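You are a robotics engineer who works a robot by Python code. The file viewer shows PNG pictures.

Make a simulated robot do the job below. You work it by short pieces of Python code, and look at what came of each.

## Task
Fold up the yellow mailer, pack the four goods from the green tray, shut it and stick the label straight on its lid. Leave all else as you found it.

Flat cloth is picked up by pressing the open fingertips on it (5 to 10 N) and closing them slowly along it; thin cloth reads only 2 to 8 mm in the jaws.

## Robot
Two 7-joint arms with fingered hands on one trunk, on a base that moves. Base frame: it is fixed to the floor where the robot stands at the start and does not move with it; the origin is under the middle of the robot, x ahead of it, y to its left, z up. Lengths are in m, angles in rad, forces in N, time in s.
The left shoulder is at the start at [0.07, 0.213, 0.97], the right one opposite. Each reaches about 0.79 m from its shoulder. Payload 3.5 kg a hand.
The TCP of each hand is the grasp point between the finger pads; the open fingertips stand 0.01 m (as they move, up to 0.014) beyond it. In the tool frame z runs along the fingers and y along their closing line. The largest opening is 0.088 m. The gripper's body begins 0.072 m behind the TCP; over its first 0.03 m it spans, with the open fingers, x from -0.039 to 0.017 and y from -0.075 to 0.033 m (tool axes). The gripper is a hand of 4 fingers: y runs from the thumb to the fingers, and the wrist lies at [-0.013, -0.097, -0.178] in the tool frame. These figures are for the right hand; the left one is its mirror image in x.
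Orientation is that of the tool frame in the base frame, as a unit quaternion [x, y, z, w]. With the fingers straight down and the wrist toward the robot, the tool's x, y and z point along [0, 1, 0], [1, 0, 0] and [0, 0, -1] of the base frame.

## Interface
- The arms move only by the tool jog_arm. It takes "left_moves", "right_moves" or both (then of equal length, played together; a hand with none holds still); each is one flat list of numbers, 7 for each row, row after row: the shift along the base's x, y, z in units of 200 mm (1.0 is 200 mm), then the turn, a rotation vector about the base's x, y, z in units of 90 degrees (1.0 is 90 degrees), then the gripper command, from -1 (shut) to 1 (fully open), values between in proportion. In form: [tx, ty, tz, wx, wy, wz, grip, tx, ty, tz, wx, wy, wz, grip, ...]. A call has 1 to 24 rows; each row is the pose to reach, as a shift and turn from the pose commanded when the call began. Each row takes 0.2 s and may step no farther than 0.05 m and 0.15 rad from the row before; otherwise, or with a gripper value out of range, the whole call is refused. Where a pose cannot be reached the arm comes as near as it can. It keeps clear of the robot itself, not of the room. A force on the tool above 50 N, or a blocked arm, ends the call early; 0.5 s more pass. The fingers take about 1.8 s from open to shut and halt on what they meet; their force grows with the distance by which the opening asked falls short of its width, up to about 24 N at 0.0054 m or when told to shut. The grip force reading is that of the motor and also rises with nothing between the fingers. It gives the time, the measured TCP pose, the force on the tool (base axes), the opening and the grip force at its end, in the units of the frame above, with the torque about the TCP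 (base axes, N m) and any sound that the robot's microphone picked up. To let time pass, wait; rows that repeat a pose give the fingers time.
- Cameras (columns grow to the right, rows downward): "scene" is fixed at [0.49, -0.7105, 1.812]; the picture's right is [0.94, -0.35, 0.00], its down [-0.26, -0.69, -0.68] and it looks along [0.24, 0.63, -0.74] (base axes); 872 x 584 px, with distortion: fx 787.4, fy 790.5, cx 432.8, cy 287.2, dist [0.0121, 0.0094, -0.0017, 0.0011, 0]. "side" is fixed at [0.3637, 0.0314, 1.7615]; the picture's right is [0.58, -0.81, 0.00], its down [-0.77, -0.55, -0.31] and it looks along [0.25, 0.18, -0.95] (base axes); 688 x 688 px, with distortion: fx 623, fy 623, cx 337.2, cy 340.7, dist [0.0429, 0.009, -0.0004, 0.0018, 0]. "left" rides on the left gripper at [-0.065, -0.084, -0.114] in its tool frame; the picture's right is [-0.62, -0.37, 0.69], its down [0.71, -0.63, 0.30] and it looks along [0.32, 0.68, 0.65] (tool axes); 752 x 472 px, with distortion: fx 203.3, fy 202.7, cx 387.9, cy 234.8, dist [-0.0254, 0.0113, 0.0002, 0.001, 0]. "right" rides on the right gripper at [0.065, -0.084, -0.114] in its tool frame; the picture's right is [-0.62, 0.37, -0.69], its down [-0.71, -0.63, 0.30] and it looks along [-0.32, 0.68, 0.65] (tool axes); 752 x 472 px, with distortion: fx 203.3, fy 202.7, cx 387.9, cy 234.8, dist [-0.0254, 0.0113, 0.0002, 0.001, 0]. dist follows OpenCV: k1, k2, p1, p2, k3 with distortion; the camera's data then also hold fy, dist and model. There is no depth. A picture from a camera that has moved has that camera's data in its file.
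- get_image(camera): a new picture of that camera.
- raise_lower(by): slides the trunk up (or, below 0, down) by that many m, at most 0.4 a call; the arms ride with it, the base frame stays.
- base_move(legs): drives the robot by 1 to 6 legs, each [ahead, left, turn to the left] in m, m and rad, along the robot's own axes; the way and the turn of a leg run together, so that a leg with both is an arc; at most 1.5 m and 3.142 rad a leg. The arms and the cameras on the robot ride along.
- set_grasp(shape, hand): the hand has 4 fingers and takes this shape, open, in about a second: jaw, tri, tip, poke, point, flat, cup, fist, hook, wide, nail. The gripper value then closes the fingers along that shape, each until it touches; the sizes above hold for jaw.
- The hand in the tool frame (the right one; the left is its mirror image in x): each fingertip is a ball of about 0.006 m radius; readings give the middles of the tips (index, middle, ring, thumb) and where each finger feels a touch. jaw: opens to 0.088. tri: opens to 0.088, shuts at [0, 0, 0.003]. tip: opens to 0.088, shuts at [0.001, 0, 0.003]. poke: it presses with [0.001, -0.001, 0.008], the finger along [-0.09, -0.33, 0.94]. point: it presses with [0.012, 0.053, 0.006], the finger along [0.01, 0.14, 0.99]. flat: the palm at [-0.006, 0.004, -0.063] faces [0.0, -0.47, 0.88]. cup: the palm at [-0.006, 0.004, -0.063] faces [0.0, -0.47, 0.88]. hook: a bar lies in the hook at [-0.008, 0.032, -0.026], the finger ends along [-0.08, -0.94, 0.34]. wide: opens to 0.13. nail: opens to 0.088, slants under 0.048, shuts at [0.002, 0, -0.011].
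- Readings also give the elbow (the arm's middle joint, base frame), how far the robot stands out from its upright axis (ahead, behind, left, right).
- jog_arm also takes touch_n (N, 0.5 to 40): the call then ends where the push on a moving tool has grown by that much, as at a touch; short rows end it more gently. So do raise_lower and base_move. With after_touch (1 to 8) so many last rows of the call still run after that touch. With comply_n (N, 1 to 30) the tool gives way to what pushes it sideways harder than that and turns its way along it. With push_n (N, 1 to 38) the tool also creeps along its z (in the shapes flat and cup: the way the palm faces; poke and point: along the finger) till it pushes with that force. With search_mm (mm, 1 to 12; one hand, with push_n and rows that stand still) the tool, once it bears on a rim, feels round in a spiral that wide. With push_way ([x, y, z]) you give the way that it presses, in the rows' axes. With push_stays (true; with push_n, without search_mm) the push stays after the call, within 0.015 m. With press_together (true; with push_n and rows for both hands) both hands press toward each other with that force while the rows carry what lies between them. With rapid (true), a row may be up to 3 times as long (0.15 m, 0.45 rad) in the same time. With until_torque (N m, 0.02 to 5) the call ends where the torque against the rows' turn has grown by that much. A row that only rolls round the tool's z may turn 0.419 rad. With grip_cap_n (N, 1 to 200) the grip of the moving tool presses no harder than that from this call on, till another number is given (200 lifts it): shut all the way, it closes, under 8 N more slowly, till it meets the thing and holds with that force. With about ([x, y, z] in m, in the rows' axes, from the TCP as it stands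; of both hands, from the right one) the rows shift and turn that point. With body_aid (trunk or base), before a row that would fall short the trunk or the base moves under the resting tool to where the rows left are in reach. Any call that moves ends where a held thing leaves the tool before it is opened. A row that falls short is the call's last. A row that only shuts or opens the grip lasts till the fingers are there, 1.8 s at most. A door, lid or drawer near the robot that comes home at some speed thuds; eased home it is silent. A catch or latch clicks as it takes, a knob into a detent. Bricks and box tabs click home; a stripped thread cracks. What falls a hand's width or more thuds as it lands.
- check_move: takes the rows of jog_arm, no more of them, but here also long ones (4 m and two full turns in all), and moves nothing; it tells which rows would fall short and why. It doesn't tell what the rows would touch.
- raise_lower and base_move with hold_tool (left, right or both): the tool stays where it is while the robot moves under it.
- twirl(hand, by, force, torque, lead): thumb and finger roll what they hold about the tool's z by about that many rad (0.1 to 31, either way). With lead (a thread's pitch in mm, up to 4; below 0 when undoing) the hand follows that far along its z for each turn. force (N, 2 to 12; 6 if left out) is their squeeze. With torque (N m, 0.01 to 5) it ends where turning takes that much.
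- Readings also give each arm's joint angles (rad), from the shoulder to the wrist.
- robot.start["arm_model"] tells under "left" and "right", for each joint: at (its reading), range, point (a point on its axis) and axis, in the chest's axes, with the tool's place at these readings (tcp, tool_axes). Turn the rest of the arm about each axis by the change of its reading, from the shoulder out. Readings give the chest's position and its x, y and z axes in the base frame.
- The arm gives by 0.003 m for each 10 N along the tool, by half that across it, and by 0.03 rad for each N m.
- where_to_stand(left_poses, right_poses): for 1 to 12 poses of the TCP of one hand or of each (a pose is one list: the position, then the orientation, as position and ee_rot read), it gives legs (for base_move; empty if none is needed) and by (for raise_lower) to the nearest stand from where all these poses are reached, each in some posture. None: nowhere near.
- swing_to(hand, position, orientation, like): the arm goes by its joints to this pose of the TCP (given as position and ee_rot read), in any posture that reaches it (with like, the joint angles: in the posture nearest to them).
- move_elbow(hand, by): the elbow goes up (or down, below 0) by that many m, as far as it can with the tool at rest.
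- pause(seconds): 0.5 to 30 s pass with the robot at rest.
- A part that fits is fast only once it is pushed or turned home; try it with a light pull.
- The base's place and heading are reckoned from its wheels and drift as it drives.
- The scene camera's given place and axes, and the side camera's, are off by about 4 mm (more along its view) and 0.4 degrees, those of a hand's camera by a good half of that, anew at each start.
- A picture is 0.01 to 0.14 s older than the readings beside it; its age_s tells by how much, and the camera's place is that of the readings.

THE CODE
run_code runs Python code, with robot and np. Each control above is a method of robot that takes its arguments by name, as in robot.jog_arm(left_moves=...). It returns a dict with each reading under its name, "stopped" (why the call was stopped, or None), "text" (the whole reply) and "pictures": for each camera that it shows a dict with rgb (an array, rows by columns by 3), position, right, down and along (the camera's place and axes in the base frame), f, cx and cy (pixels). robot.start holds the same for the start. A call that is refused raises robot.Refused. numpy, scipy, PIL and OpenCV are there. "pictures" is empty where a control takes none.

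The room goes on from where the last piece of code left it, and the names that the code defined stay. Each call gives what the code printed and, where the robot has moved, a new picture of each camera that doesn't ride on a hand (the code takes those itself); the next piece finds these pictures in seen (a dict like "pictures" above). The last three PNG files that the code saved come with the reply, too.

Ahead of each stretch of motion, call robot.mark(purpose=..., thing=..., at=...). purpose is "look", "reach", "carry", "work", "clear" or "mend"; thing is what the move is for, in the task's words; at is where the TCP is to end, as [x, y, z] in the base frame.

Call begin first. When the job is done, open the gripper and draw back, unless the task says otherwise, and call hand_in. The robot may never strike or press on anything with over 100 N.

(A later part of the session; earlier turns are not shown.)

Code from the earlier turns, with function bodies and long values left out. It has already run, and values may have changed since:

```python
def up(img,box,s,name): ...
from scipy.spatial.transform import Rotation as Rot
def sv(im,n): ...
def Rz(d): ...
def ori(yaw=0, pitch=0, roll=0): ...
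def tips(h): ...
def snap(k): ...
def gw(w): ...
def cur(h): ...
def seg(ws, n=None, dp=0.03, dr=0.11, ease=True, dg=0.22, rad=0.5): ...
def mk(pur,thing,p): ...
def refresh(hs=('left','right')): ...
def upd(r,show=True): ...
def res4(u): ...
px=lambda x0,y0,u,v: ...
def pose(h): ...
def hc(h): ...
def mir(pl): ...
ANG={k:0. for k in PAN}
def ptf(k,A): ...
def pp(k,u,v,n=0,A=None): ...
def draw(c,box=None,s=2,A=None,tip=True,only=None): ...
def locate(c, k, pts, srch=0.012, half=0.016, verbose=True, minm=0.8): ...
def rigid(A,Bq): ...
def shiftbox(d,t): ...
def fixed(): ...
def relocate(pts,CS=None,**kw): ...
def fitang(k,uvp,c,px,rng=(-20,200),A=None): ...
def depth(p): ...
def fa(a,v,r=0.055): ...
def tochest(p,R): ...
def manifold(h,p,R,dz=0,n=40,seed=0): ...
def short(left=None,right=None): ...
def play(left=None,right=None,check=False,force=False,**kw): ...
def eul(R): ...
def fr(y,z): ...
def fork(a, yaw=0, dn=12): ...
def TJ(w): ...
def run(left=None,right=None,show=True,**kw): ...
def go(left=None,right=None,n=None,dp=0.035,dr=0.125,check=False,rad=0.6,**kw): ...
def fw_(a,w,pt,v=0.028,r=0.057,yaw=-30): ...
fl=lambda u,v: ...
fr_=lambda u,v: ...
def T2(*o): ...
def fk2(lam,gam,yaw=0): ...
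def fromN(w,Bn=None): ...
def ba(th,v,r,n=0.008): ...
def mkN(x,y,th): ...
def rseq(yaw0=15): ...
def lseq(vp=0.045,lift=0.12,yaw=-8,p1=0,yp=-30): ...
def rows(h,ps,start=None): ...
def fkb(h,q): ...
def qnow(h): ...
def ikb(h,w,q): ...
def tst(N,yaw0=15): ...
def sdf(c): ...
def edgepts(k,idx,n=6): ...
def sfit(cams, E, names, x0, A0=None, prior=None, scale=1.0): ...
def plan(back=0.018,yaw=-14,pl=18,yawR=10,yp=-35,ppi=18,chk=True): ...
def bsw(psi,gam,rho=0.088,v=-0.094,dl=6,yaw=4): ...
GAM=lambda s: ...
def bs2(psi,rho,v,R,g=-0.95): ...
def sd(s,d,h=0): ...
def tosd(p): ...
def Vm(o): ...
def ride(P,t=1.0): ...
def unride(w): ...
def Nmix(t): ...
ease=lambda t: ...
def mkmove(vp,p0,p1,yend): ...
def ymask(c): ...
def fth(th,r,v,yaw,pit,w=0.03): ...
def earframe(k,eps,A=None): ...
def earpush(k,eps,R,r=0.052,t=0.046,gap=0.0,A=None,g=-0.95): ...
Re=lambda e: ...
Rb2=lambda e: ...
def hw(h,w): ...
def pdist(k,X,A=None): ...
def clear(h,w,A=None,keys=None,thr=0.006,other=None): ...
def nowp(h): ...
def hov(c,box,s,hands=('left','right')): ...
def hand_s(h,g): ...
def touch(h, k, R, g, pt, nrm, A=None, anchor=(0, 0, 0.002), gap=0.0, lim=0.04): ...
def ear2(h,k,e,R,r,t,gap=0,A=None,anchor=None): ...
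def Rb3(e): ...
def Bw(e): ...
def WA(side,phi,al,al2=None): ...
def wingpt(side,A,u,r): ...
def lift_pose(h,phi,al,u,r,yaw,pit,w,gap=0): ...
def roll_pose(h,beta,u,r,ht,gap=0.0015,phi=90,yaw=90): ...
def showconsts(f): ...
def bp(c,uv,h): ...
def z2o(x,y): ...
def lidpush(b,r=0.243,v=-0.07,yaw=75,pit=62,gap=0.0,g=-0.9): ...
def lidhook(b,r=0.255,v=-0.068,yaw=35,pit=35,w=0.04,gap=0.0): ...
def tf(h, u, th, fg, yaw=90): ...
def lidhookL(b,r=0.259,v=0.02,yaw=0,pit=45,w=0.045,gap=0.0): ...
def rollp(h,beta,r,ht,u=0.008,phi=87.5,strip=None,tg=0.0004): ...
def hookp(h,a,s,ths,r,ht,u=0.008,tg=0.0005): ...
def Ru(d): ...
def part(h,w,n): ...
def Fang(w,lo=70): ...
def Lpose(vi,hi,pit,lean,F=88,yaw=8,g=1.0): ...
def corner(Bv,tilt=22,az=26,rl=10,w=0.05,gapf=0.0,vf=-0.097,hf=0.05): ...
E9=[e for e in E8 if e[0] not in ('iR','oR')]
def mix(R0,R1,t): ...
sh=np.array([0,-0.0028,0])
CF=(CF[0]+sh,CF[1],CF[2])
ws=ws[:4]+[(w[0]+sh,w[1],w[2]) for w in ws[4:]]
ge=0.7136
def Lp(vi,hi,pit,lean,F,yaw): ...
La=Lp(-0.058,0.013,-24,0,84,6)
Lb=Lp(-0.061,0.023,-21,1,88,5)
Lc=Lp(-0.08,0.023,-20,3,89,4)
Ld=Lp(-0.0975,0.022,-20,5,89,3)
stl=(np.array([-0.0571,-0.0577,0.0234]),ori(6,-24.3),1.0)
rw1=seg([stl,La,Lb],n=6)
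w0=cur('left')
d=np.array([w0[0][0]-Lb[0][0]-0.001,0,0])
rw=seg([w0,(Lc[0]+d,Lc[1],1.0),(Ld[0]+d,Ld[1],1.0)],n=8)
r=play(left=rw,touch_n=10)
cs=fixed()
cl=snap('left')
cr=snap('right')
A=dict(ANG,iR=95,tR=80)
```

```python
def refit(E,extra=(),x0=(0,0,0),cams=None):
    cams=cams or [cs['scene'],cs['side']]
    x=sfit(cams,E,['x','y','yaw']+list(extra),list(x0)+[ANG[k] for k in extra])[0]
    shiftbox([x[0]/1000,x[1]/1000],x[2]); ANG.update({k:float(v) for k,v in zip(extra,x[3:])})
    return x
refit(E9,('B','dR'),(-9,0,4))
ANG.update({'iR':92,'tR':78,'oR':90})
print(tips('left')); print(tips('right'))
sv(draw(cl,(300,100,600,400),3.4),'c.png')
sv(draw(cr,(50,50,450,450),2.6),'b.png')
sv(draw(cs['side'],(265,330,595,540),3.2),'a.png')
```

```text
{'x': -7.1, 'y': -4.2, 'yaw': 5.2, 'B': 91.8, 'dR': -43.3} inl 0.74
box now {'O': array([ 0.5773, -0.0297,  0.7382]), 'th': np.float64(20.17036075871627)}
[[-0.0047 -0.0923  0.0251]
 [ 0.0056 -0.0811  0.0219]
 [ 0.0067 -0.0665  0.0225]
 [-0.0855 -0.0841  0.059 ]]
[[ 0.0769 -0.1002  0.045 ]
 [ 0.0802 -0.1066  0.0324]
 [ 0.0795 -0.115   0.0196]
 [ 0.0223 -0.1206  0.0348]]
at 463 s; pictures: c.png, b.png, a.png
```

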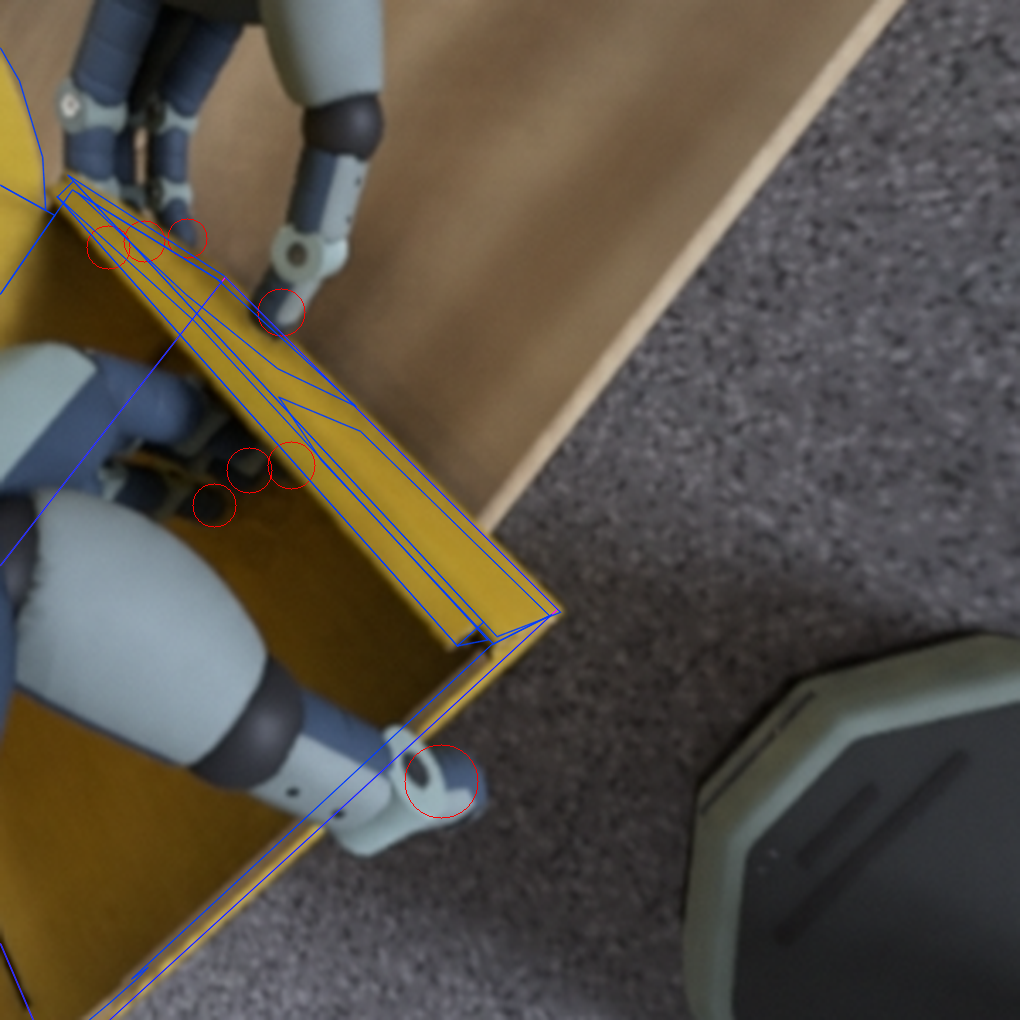

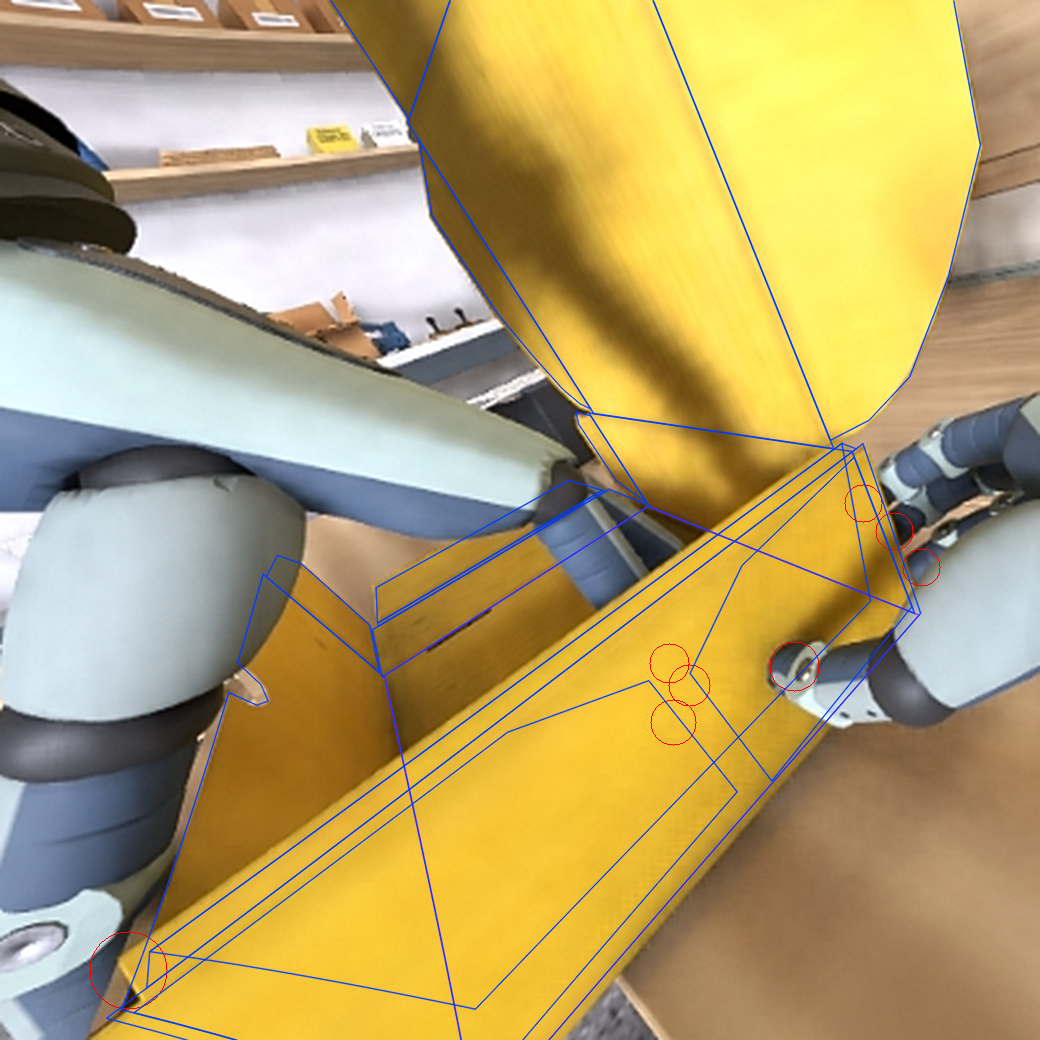

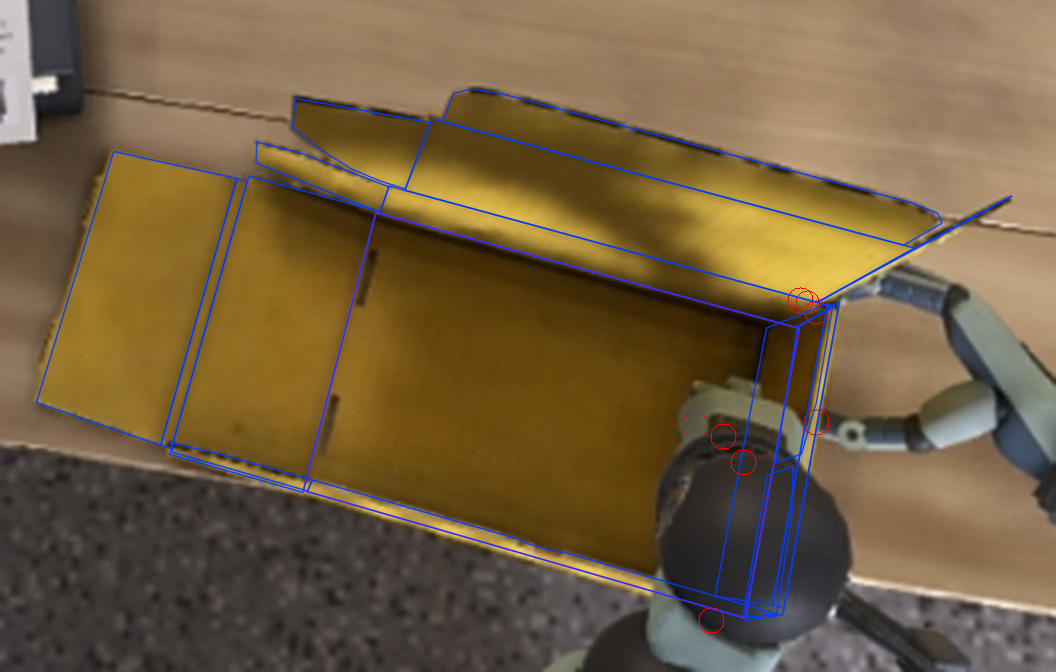

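```python
pr,Rr,gr=cur('right'); tr_=tips('right')
R2=Rz(-5)@Rr; g2=gw(0.069)
off_i=part('right',(pr,Rr,gr),'itip')
p2=off_i-part('right',(np.zeros(3),R2,g2),'itip')
W2=(p2,R2,g2); print(np.round(part('right',(pr,Rr,gr),'ttip'),4),np.round(part('right',W2,'ttip'),4),clear('right',W2,ANG,thr=0.005))
dv=part('right',(pr,Rr,gr),'ttip')[1]-part('right',W2,'ttip')[1]; print(dv)
W2=(p2+np.array([0,dv,0]),R2,g2)
pl,Rl,gl=cur('left'); L2=(pl+np.array([0,-0.011,-0.002]),Rl,gl)
rr=seg([(pr,Rr,gr),W2],n=4)+[W2]*5
ll=[(pl,Rl,gl)]*3+seg([(pl,Rl,gl),L2],n=5)+[L2]
mk('work','yellow mailer: press the right inner wall out against the ears',L2[0])
r=play(left=ll,right=rr,touch_n=14)
print(r['text'][-400:])
print(tips('left')); print(tips('right'))
cs=fixed(); cl=snap('left'); cr=snap('right')
sv(draw(cl,(300,100,600,400),3.4),'c.png')
up(cr['rgb'],(50,150,450,450),2.6,'b.png')
sv(draw(cs['side'],(265,330,595,540),3.2),'a.png')
```

```text
[ 0.021  -0.1204  0.035 ] [ 0.0009 -0.119   0.0332] ['B:itip -0', 'eFR:ttip 4', 'eBR:ttip -1', 'oR:idip -2', 'iR:itip 2']
-0.0014399838260779202
t 466.5 stopped: None
  l box [-0.0402 -0.0953  0.0406] F [-2.1  7.9  3.4] w 0.0744 gf 0.0 q [0.426, -0.14, 2.424, 1.662, -0.396, 1.782, -2.92]
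  r box [ 0.0426 -0.1163  0.0391] F [ 2.6 -6.9  1.9] w 0.0695 gf 6.8 q [0.888, 0.845, 1.541, 1.504, -0.206, -0.26, -0.813]
  | left_touch: [[-0.008, 0.0412, 0.0044], -, -, [0.0, -0.0445, -0.0149]]
  | right_touch: [[0.0063, 0.0356, 0.0046], [-0.009, 0.0323, 0.0035], [-0.0223, 0.0308, 0.0012], [-0.0008, -0.046, 0.0083]]
 0.9778]
left joints allow a turn about the tool's z of: [0.0, -0.524]
right joints allow a turn about the tool's z of: [2.094, -1.222]
trunk travel left (down, up): [-0.679, 0.161]
robot x, y, heading: [0.1566, -0.2929, 0.479]
stands out: [0.588, 0.265, 0.271, 0.481]
chest position: [0.1554, -0.2923, 1.1163]
chest axes: [[0.8887, 0.4586, -0.0025], [-0.4586, 0.8887, 0.0012], [0.0028, 0.0001, 1.0]]
[[-0.004  -0.1021  0.0237]
 [ 0.006  -0.0903  0.0202]
 [ 0.007  -0.0757  0.0208]
 [-0.0856 -0.0925  0.0563]]
[[ 0.0779 -0.1036  0.046 ]
 [ 0.0798 -0.1091  0.033 ]
 [ 0.0807 -0.1176  0.0199]
 [ 0.0018 -0.1232  0.03  ]]
at 470 s; pictures: scene, side, c.png, b.png, a.png
```

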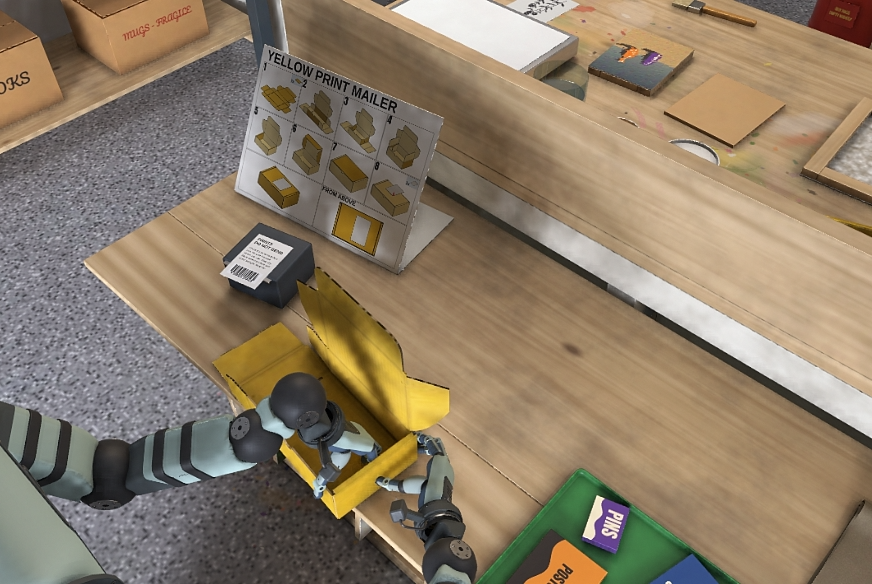

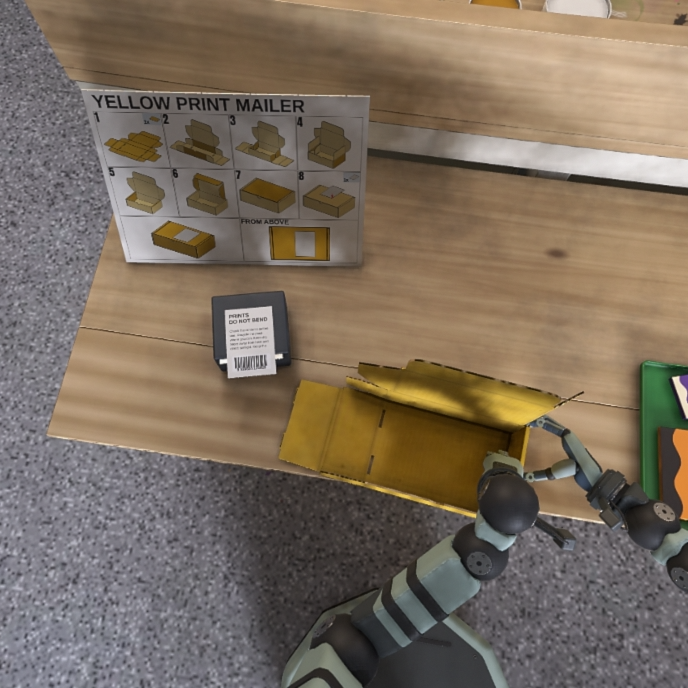

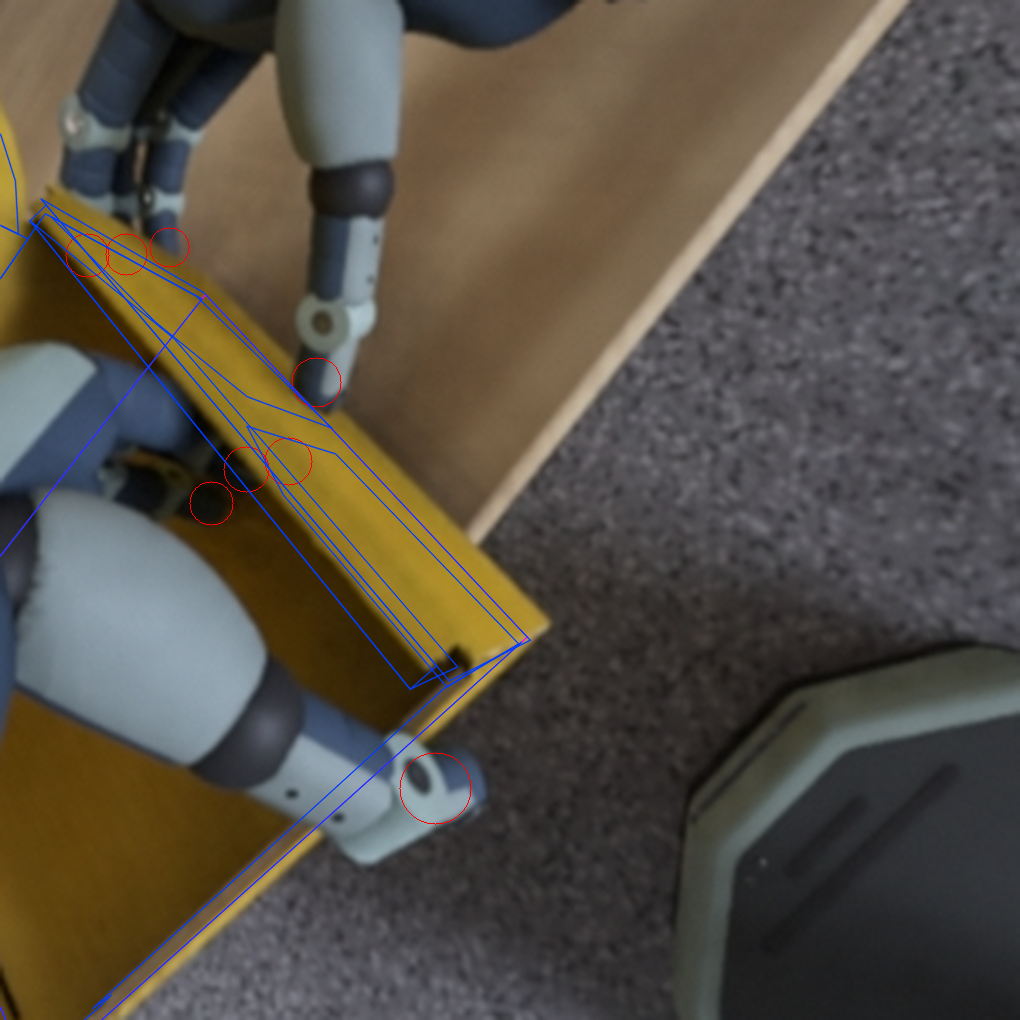

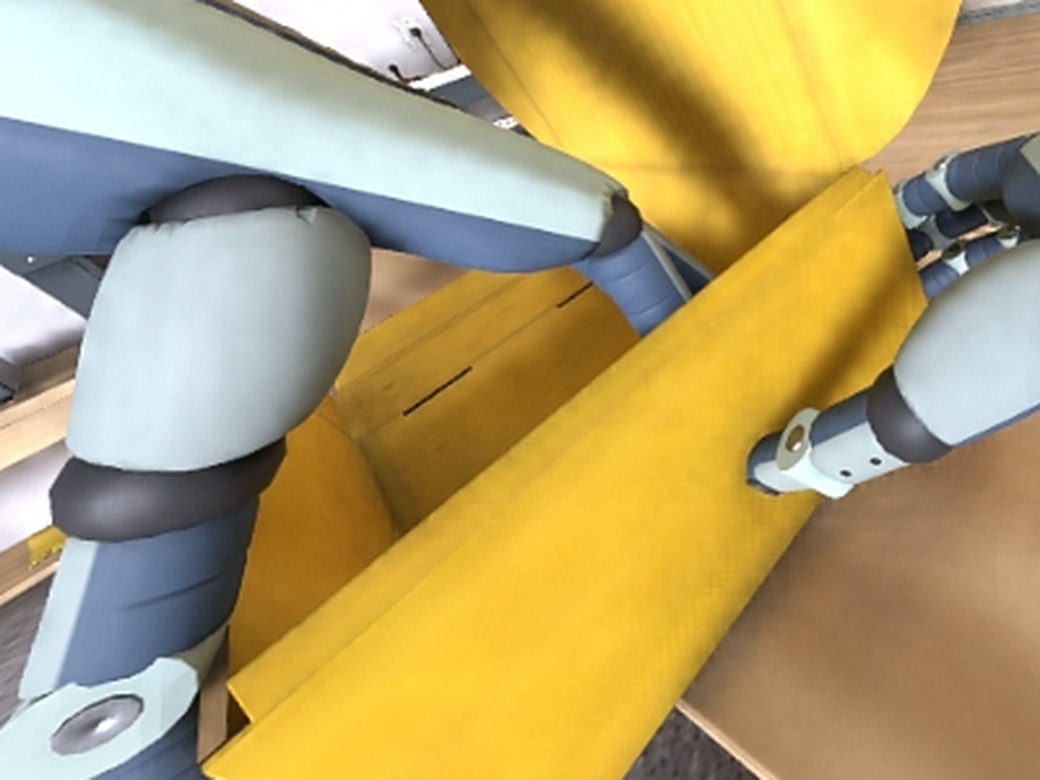

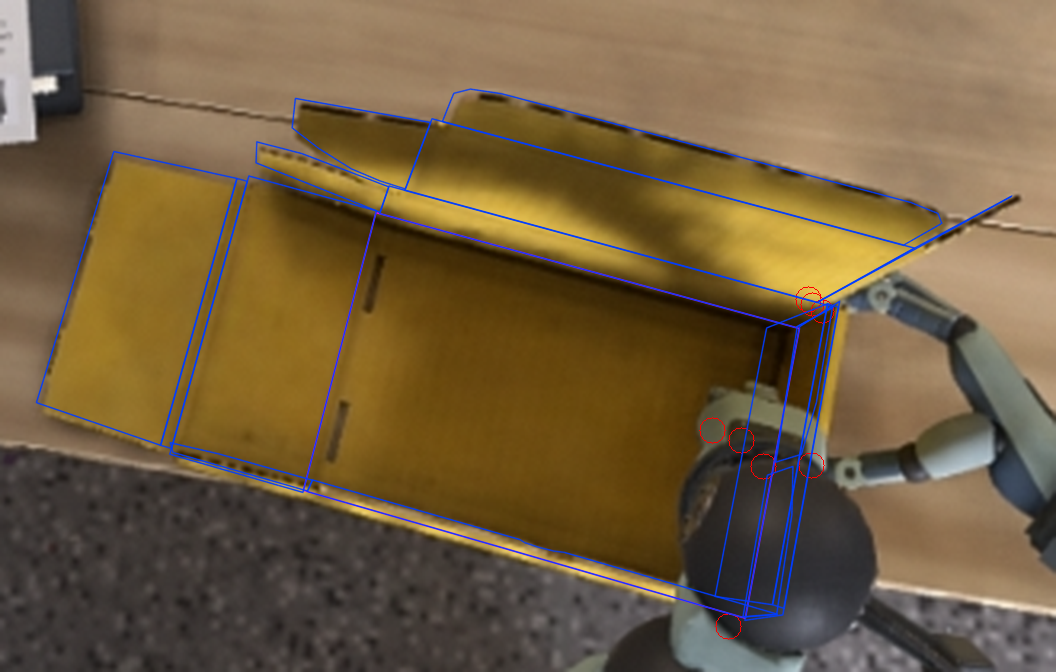

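```python
refit(E9,('B',),(-1,-4,0.5))
print(tips('left')); print(tips('right'))
pl,Rl,gl=cur('left')
a_=Lp(-0.099,0.022,-20,5,89,3); b_=Lp(-0.099,0.010,-22,5,89,3); print(b_[0]-a_[0])
R2=Rot.from_rotvec([0,np.radians(2),0]).as_matrix()@Rl; print(eul(Rl),eul(R2))
L3=(pl+(b_[0]-a_[0])+np.array([-0.002,0,0]),R2,gl)
print(short(left=seg([(pl,Rl,gl),L3],n=5)))
```

```text
{'x': -0.9, 'y': -4.9, 'yaw': 0.7, 'B': 91.9} inl 0.75
box now {'O': array([ 0.5781, -0.0346,  0.7382]), 'th': np.float64(20.855530545053618)}
[[-0.0042 -0.0972  0.0237]
 [ 0.006  -0.0855  0.0202]
 [ 0.0071 -0.0709  0.0208]
 [-0.0857 -0.0865  0.0563]]
[[ 0.0777 -0.0996  0.046 ]
 [ 0.0795 -0.1052  0.033 ]
 [ 0.0803 -0.1137  0.0199]
 [ 0.0013 -0.1183  0.03  ]]
[-0.01    0.0002 -0.0106]
[ -2.5 -19.5  -5.1] [ -2.3 -21.5  -5.1]
None
at 472 s; pictures: scene, side
```

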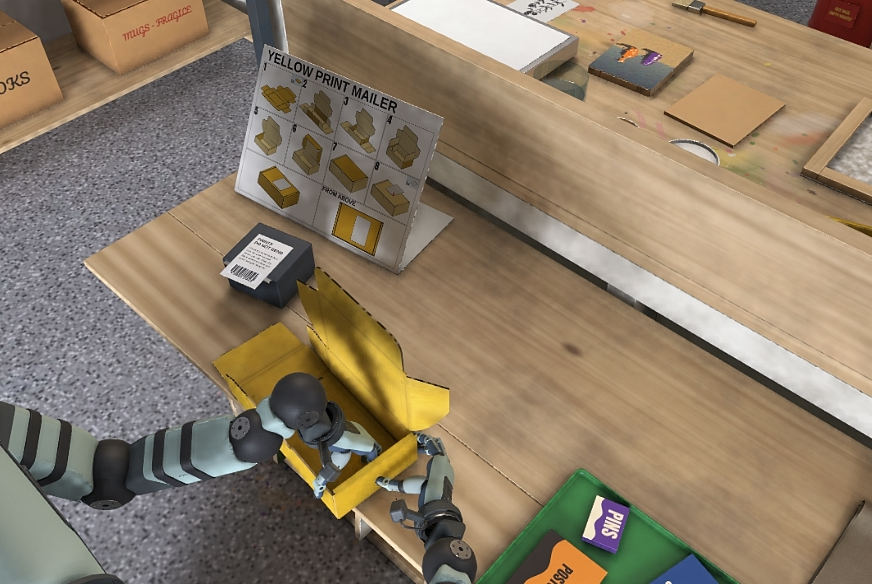

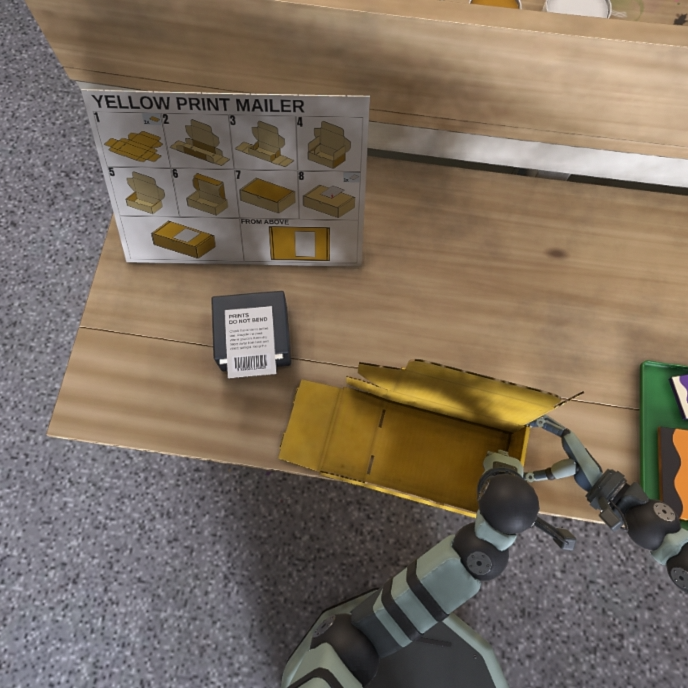

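```python
mk('work','yellow mailer: hold the right inner wall against the ears',L3[0])
r=play(left=seg([(pl,Rl,gl),L3],n=5))
w=cur('left'); r=play(left=[w]*5,push_n=22,push_way=[0,0,-1],push_stays=True)
print([k for k in r.keys() if 'sound' in k or 'hear' in k])
print(tips('left')); print(tips('right'))
cs=fixed(); cl=snap('left'); cr=snap('right')
sv(draw(cl,(300,100,600,400),3.4),'c.png')
up(cr['rgb'],(50,150,450,450),2.6,'b.png')
```

```text
t 474.9 stopped: None
  l box [-0.0518 -0.0913  0.0319] F [1.7 5.1 5.2] w 0.0756 gf 0.1 q [0.398, -0.141, 2.428, 1.667, -0.394, 1.794, -2.922]
  r box [ 0.0413 -0.1116  0.0389] F [ 0.5 -6.3  1.3] w 0.0691 gf 0.0 q [0.887, 0.845, 1.541, 1.508, -0.209, -0.255, -0.815]
  | left_touch: [[-0.0107, 0.0396, -0.0087], -, -, [-0.0006, -0.0397, -0.0237]]
  | right_touch: [-, -, -, [-0.0011, -0.0472, 0.0068]]
t 478.1 stopped: None
  l box [-0.0501 -0.0921  0.0293] F [-3.8 11.5 22.8] w 0.0734 gf 0.0 q [0.391, -0.136, 2.421, 1.665, -0.394, 1.761, -2.915]
  r box [ 0.0404 -0.1123  0.036 ] F [-0.3 -9.3 -3.5] w 0.0666 gf 0.2 q [0.883, 0.843, 1.538, 1.496, -0.209, -0.265, -0.82]
  | left_mean force: [-5.43, 8.09, 18.29]
  | left_still pressing with: 22
  | left_touch: [[-0.0113, 0.0417, -0.0113], [0.0133, 0.0499, 0.0085], -, [-0.0019, -0.0403, -0.0273]]
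  | right_mean force: [3.22, -8.7, -2.79]
  | right_touch: [[0.0055, 0.0356, 0.0043], -, -, [0.0023, -0.0457, 0.0077]]
[]
[[-0.013  -0.1008  0.0114]
 [-0.0055 -0.0871  0.0099]
 [-0.003  -0.0731  0.0089]
 [-0.0954 -0.0907  0.046 ]]
[[ 0.0794 -0.0999  0.0436]
 [ 0.0809 -0.105   0.0304]
 [ 0.0834 -0.1132  0.0182]
 [-0.0002 -0.1191  0.0306]]
at 482 s; pictures: scene, side, c.png, b.png
```

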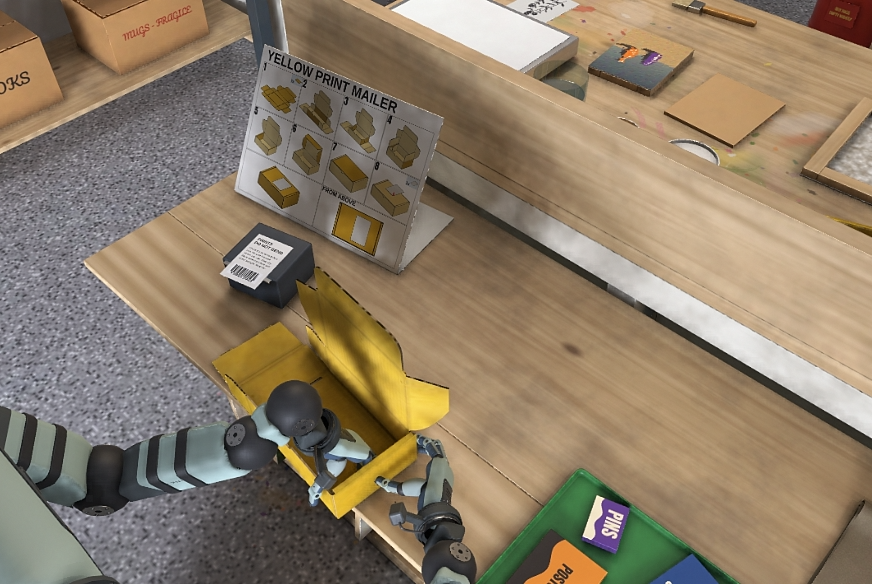

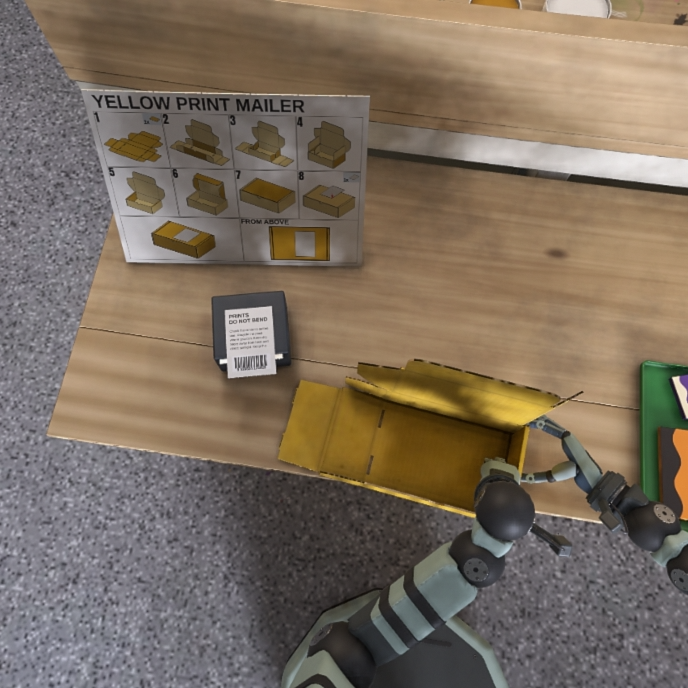

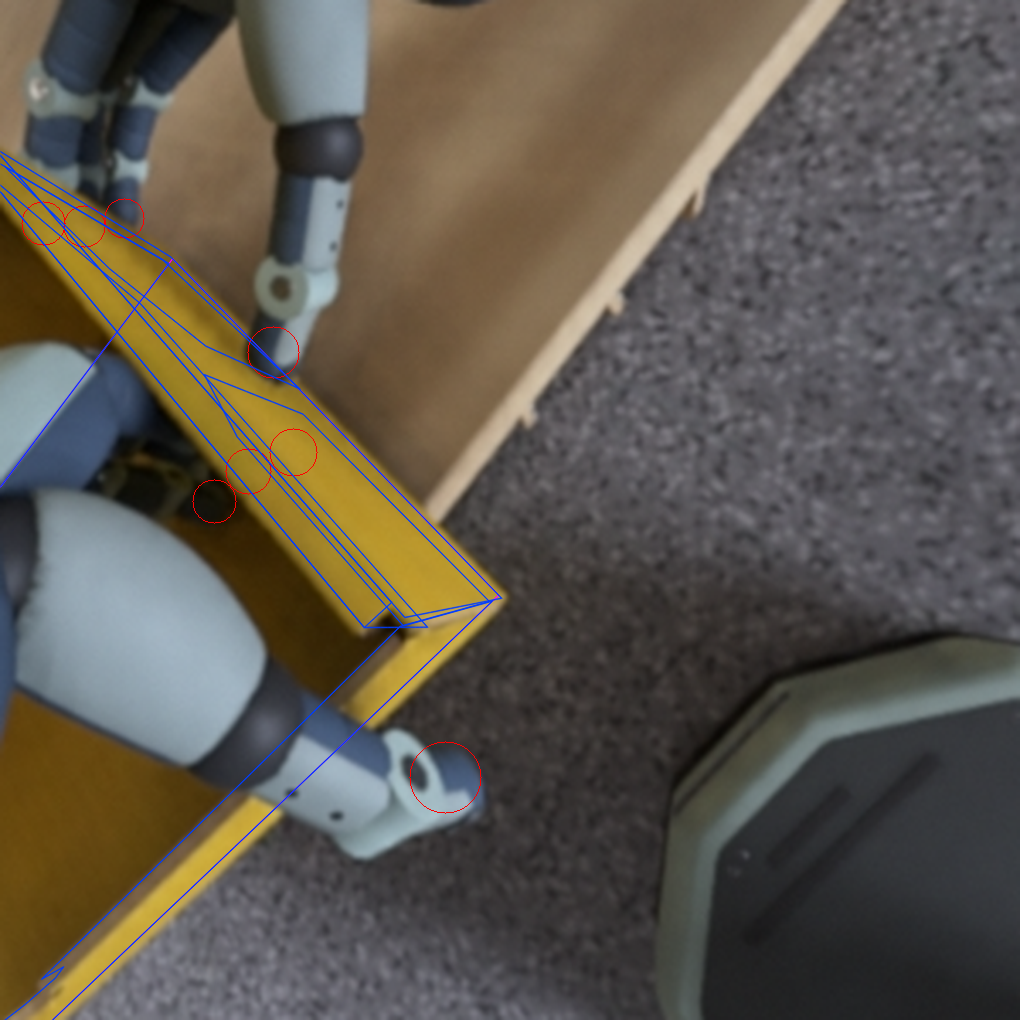

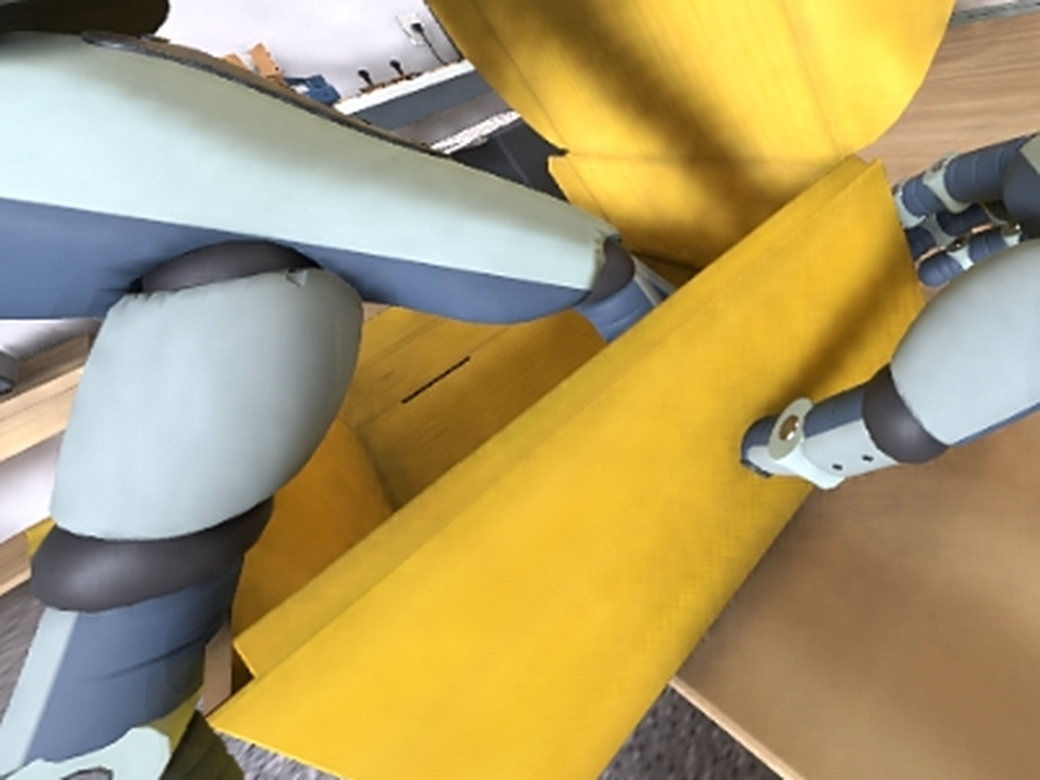

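```python
ANG.update({'oR':90,'tR':65,'iR':114,'F':89})
def tipat(h,pt,R,g,n='mtip'): return (np.array(pt)-part(h,(np.zeros(3),R,g),n),R,g)
TP=tipat('right',(0.036,-0.1088,0.0835),ori(90,35),gw(0.032))
w0=cur('right')
ws=[w0,(w0[0]+np.array([0.008,-0.014,0.002]),w0[1],w0[2]),(w0[0]+np.array([0.004,-0.045,0.016]),mix(w0[1],TP[1],0.15),0.3),
    (np.array([0.028,-0.16,0.08]),mix(w0[1],TP[1],0.65),-0.1),(TP[0]+np.array([0,-0.012,0.01]),TP[1],TP[2]),TP]
rw=seg(ws,dp=0.016,dr=0.125); print(len(rw),short(right=rw))
for w in rw: print(np.round(w[0],3),round(w[2],2),clear('right',w,ANG,thr=0.008,other=nowp('left')))
```

```text
18 None
[ 0.044 -0.118  0.037] 0.57 ['B:itip 2', 'eBR:itip 3', 'oR:idip 1', 'iR:itip 4', 'hand:ttip-imid 15']
[ 0.047 -0.126  0.039] 0.57 ['B:itip 6', 'eBR:itip 6', 'oR:itip 3']
[ 0.047 -0.135  0.042] 0.49 ['oR:itip 6']
[ 0.046 -0.146  0.047] 0.4 []
[ 0.044 -0.156  0.052] 0.3 []
[ 0.042 -0.158  0.057] 0.23 []
[ 0.039 -0.158  0.061] 0.17 []
[ 0.036 -0.159  0.066] 0.1 []
[ 0.034 -0.159  0.071] 0.03 []
[ 0.031 -0.16   0.075] -0.03 []
[ 0.028 -0.159  0.079] -0.1 []
[ 0.028 -0.155  0.081] -0.14 []
[ 0.028 -0.151  0.082] -0.18 []
[ 0.027 -0.147  0.082] -0.21 []
[ 0.027 -0.144  0.083] -0.24 []
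[ 0.027 -0.14   0.082] -0.27 []
[ 0.027 -0.134  0.078] -0.27 []
[ 0.027 -0.129  0.073] -0.27 ['oR:itip 6', 'tR:itip 4', 'iR:itip 4', 'hand:idip-palm 17']
at 484 s; pictures: scene, side
```

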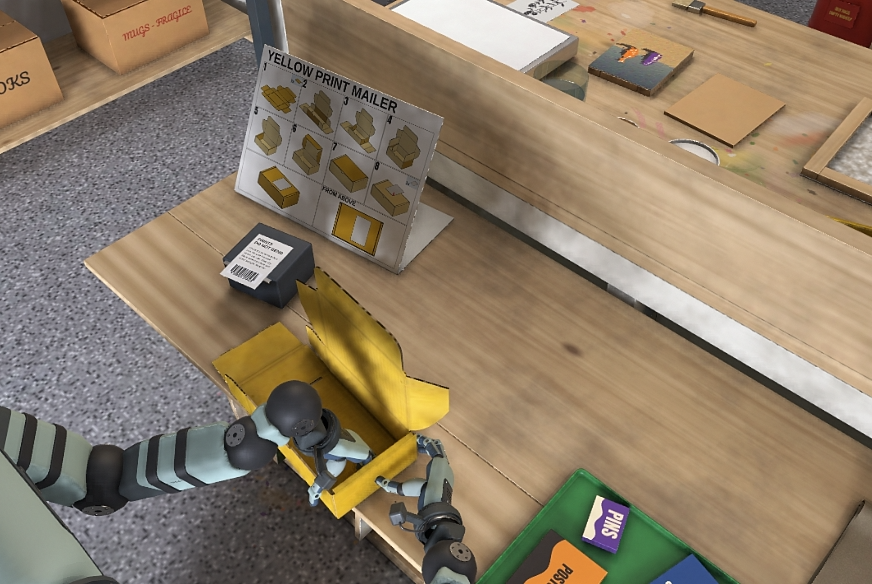

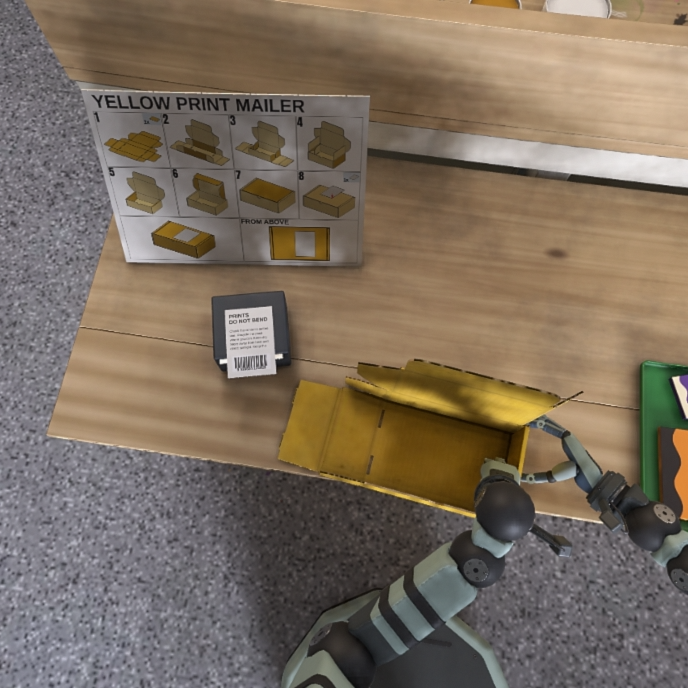

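```python
st=(w0[0]+np.array([0,0.002,0.002]),w0[1],w0[2])
mk('reach','yellow mailer: top of the right side wall',TP[0])
r=play(right=rw,start={'right':st},force=True)
print(tips('right'),tips('left'))
cs=fixed(); cl=snap('left'); cr=snap('right')
sv(draw(cl,(250,80,600,400),3.0),'c.png')
sv(draw(cr,(150,120,520,400),2.8),'b.png')
sv(draw(cs['scene'],(210,230,500,540),3.2),'a.png')
```

```text
t 489.8 stopped: None
  l box [-0.0496 -0.0919  0.0299] F [-5.   3.9 19.8] w 0.0747 gf 0.1 q [0.389, -0.134, 2.417, 1.67, -0.391, 1.756, -2.916]
  r box [ 0.0256 -0.127   0.0746] F [0.9 0.1 0.7] w 0.0324 gf 0.1 q [1.384, 0.798, 1.114, 1.415, -0.133, -0.756, -1.923]
  | left_still pressing with: 22
  | left_touch: [[-0.0105, 0.0424, -0.0101], [0.0129, 0.0538, 0.008], -, [-0.0006, -0.0366, -0.0291]]
[[ 0.0214 -0.1067  0.0849]
 [ 0.0354 -0.107   0.0856]
 [ 0.0491 -0.1088  0.086 ]
 [ 0.0252 -0.1438  0.0596]] [[-0.0121 -0.1001  0.0127]
 [-0.0014 -0.0879  0.0103]
 [-0.0021 -0.0733  0.01  ]
 [-0.0932 -0.0885  0.0444]]
at 493 s; pictures: scene, side, c.png, b.png, a.png
```

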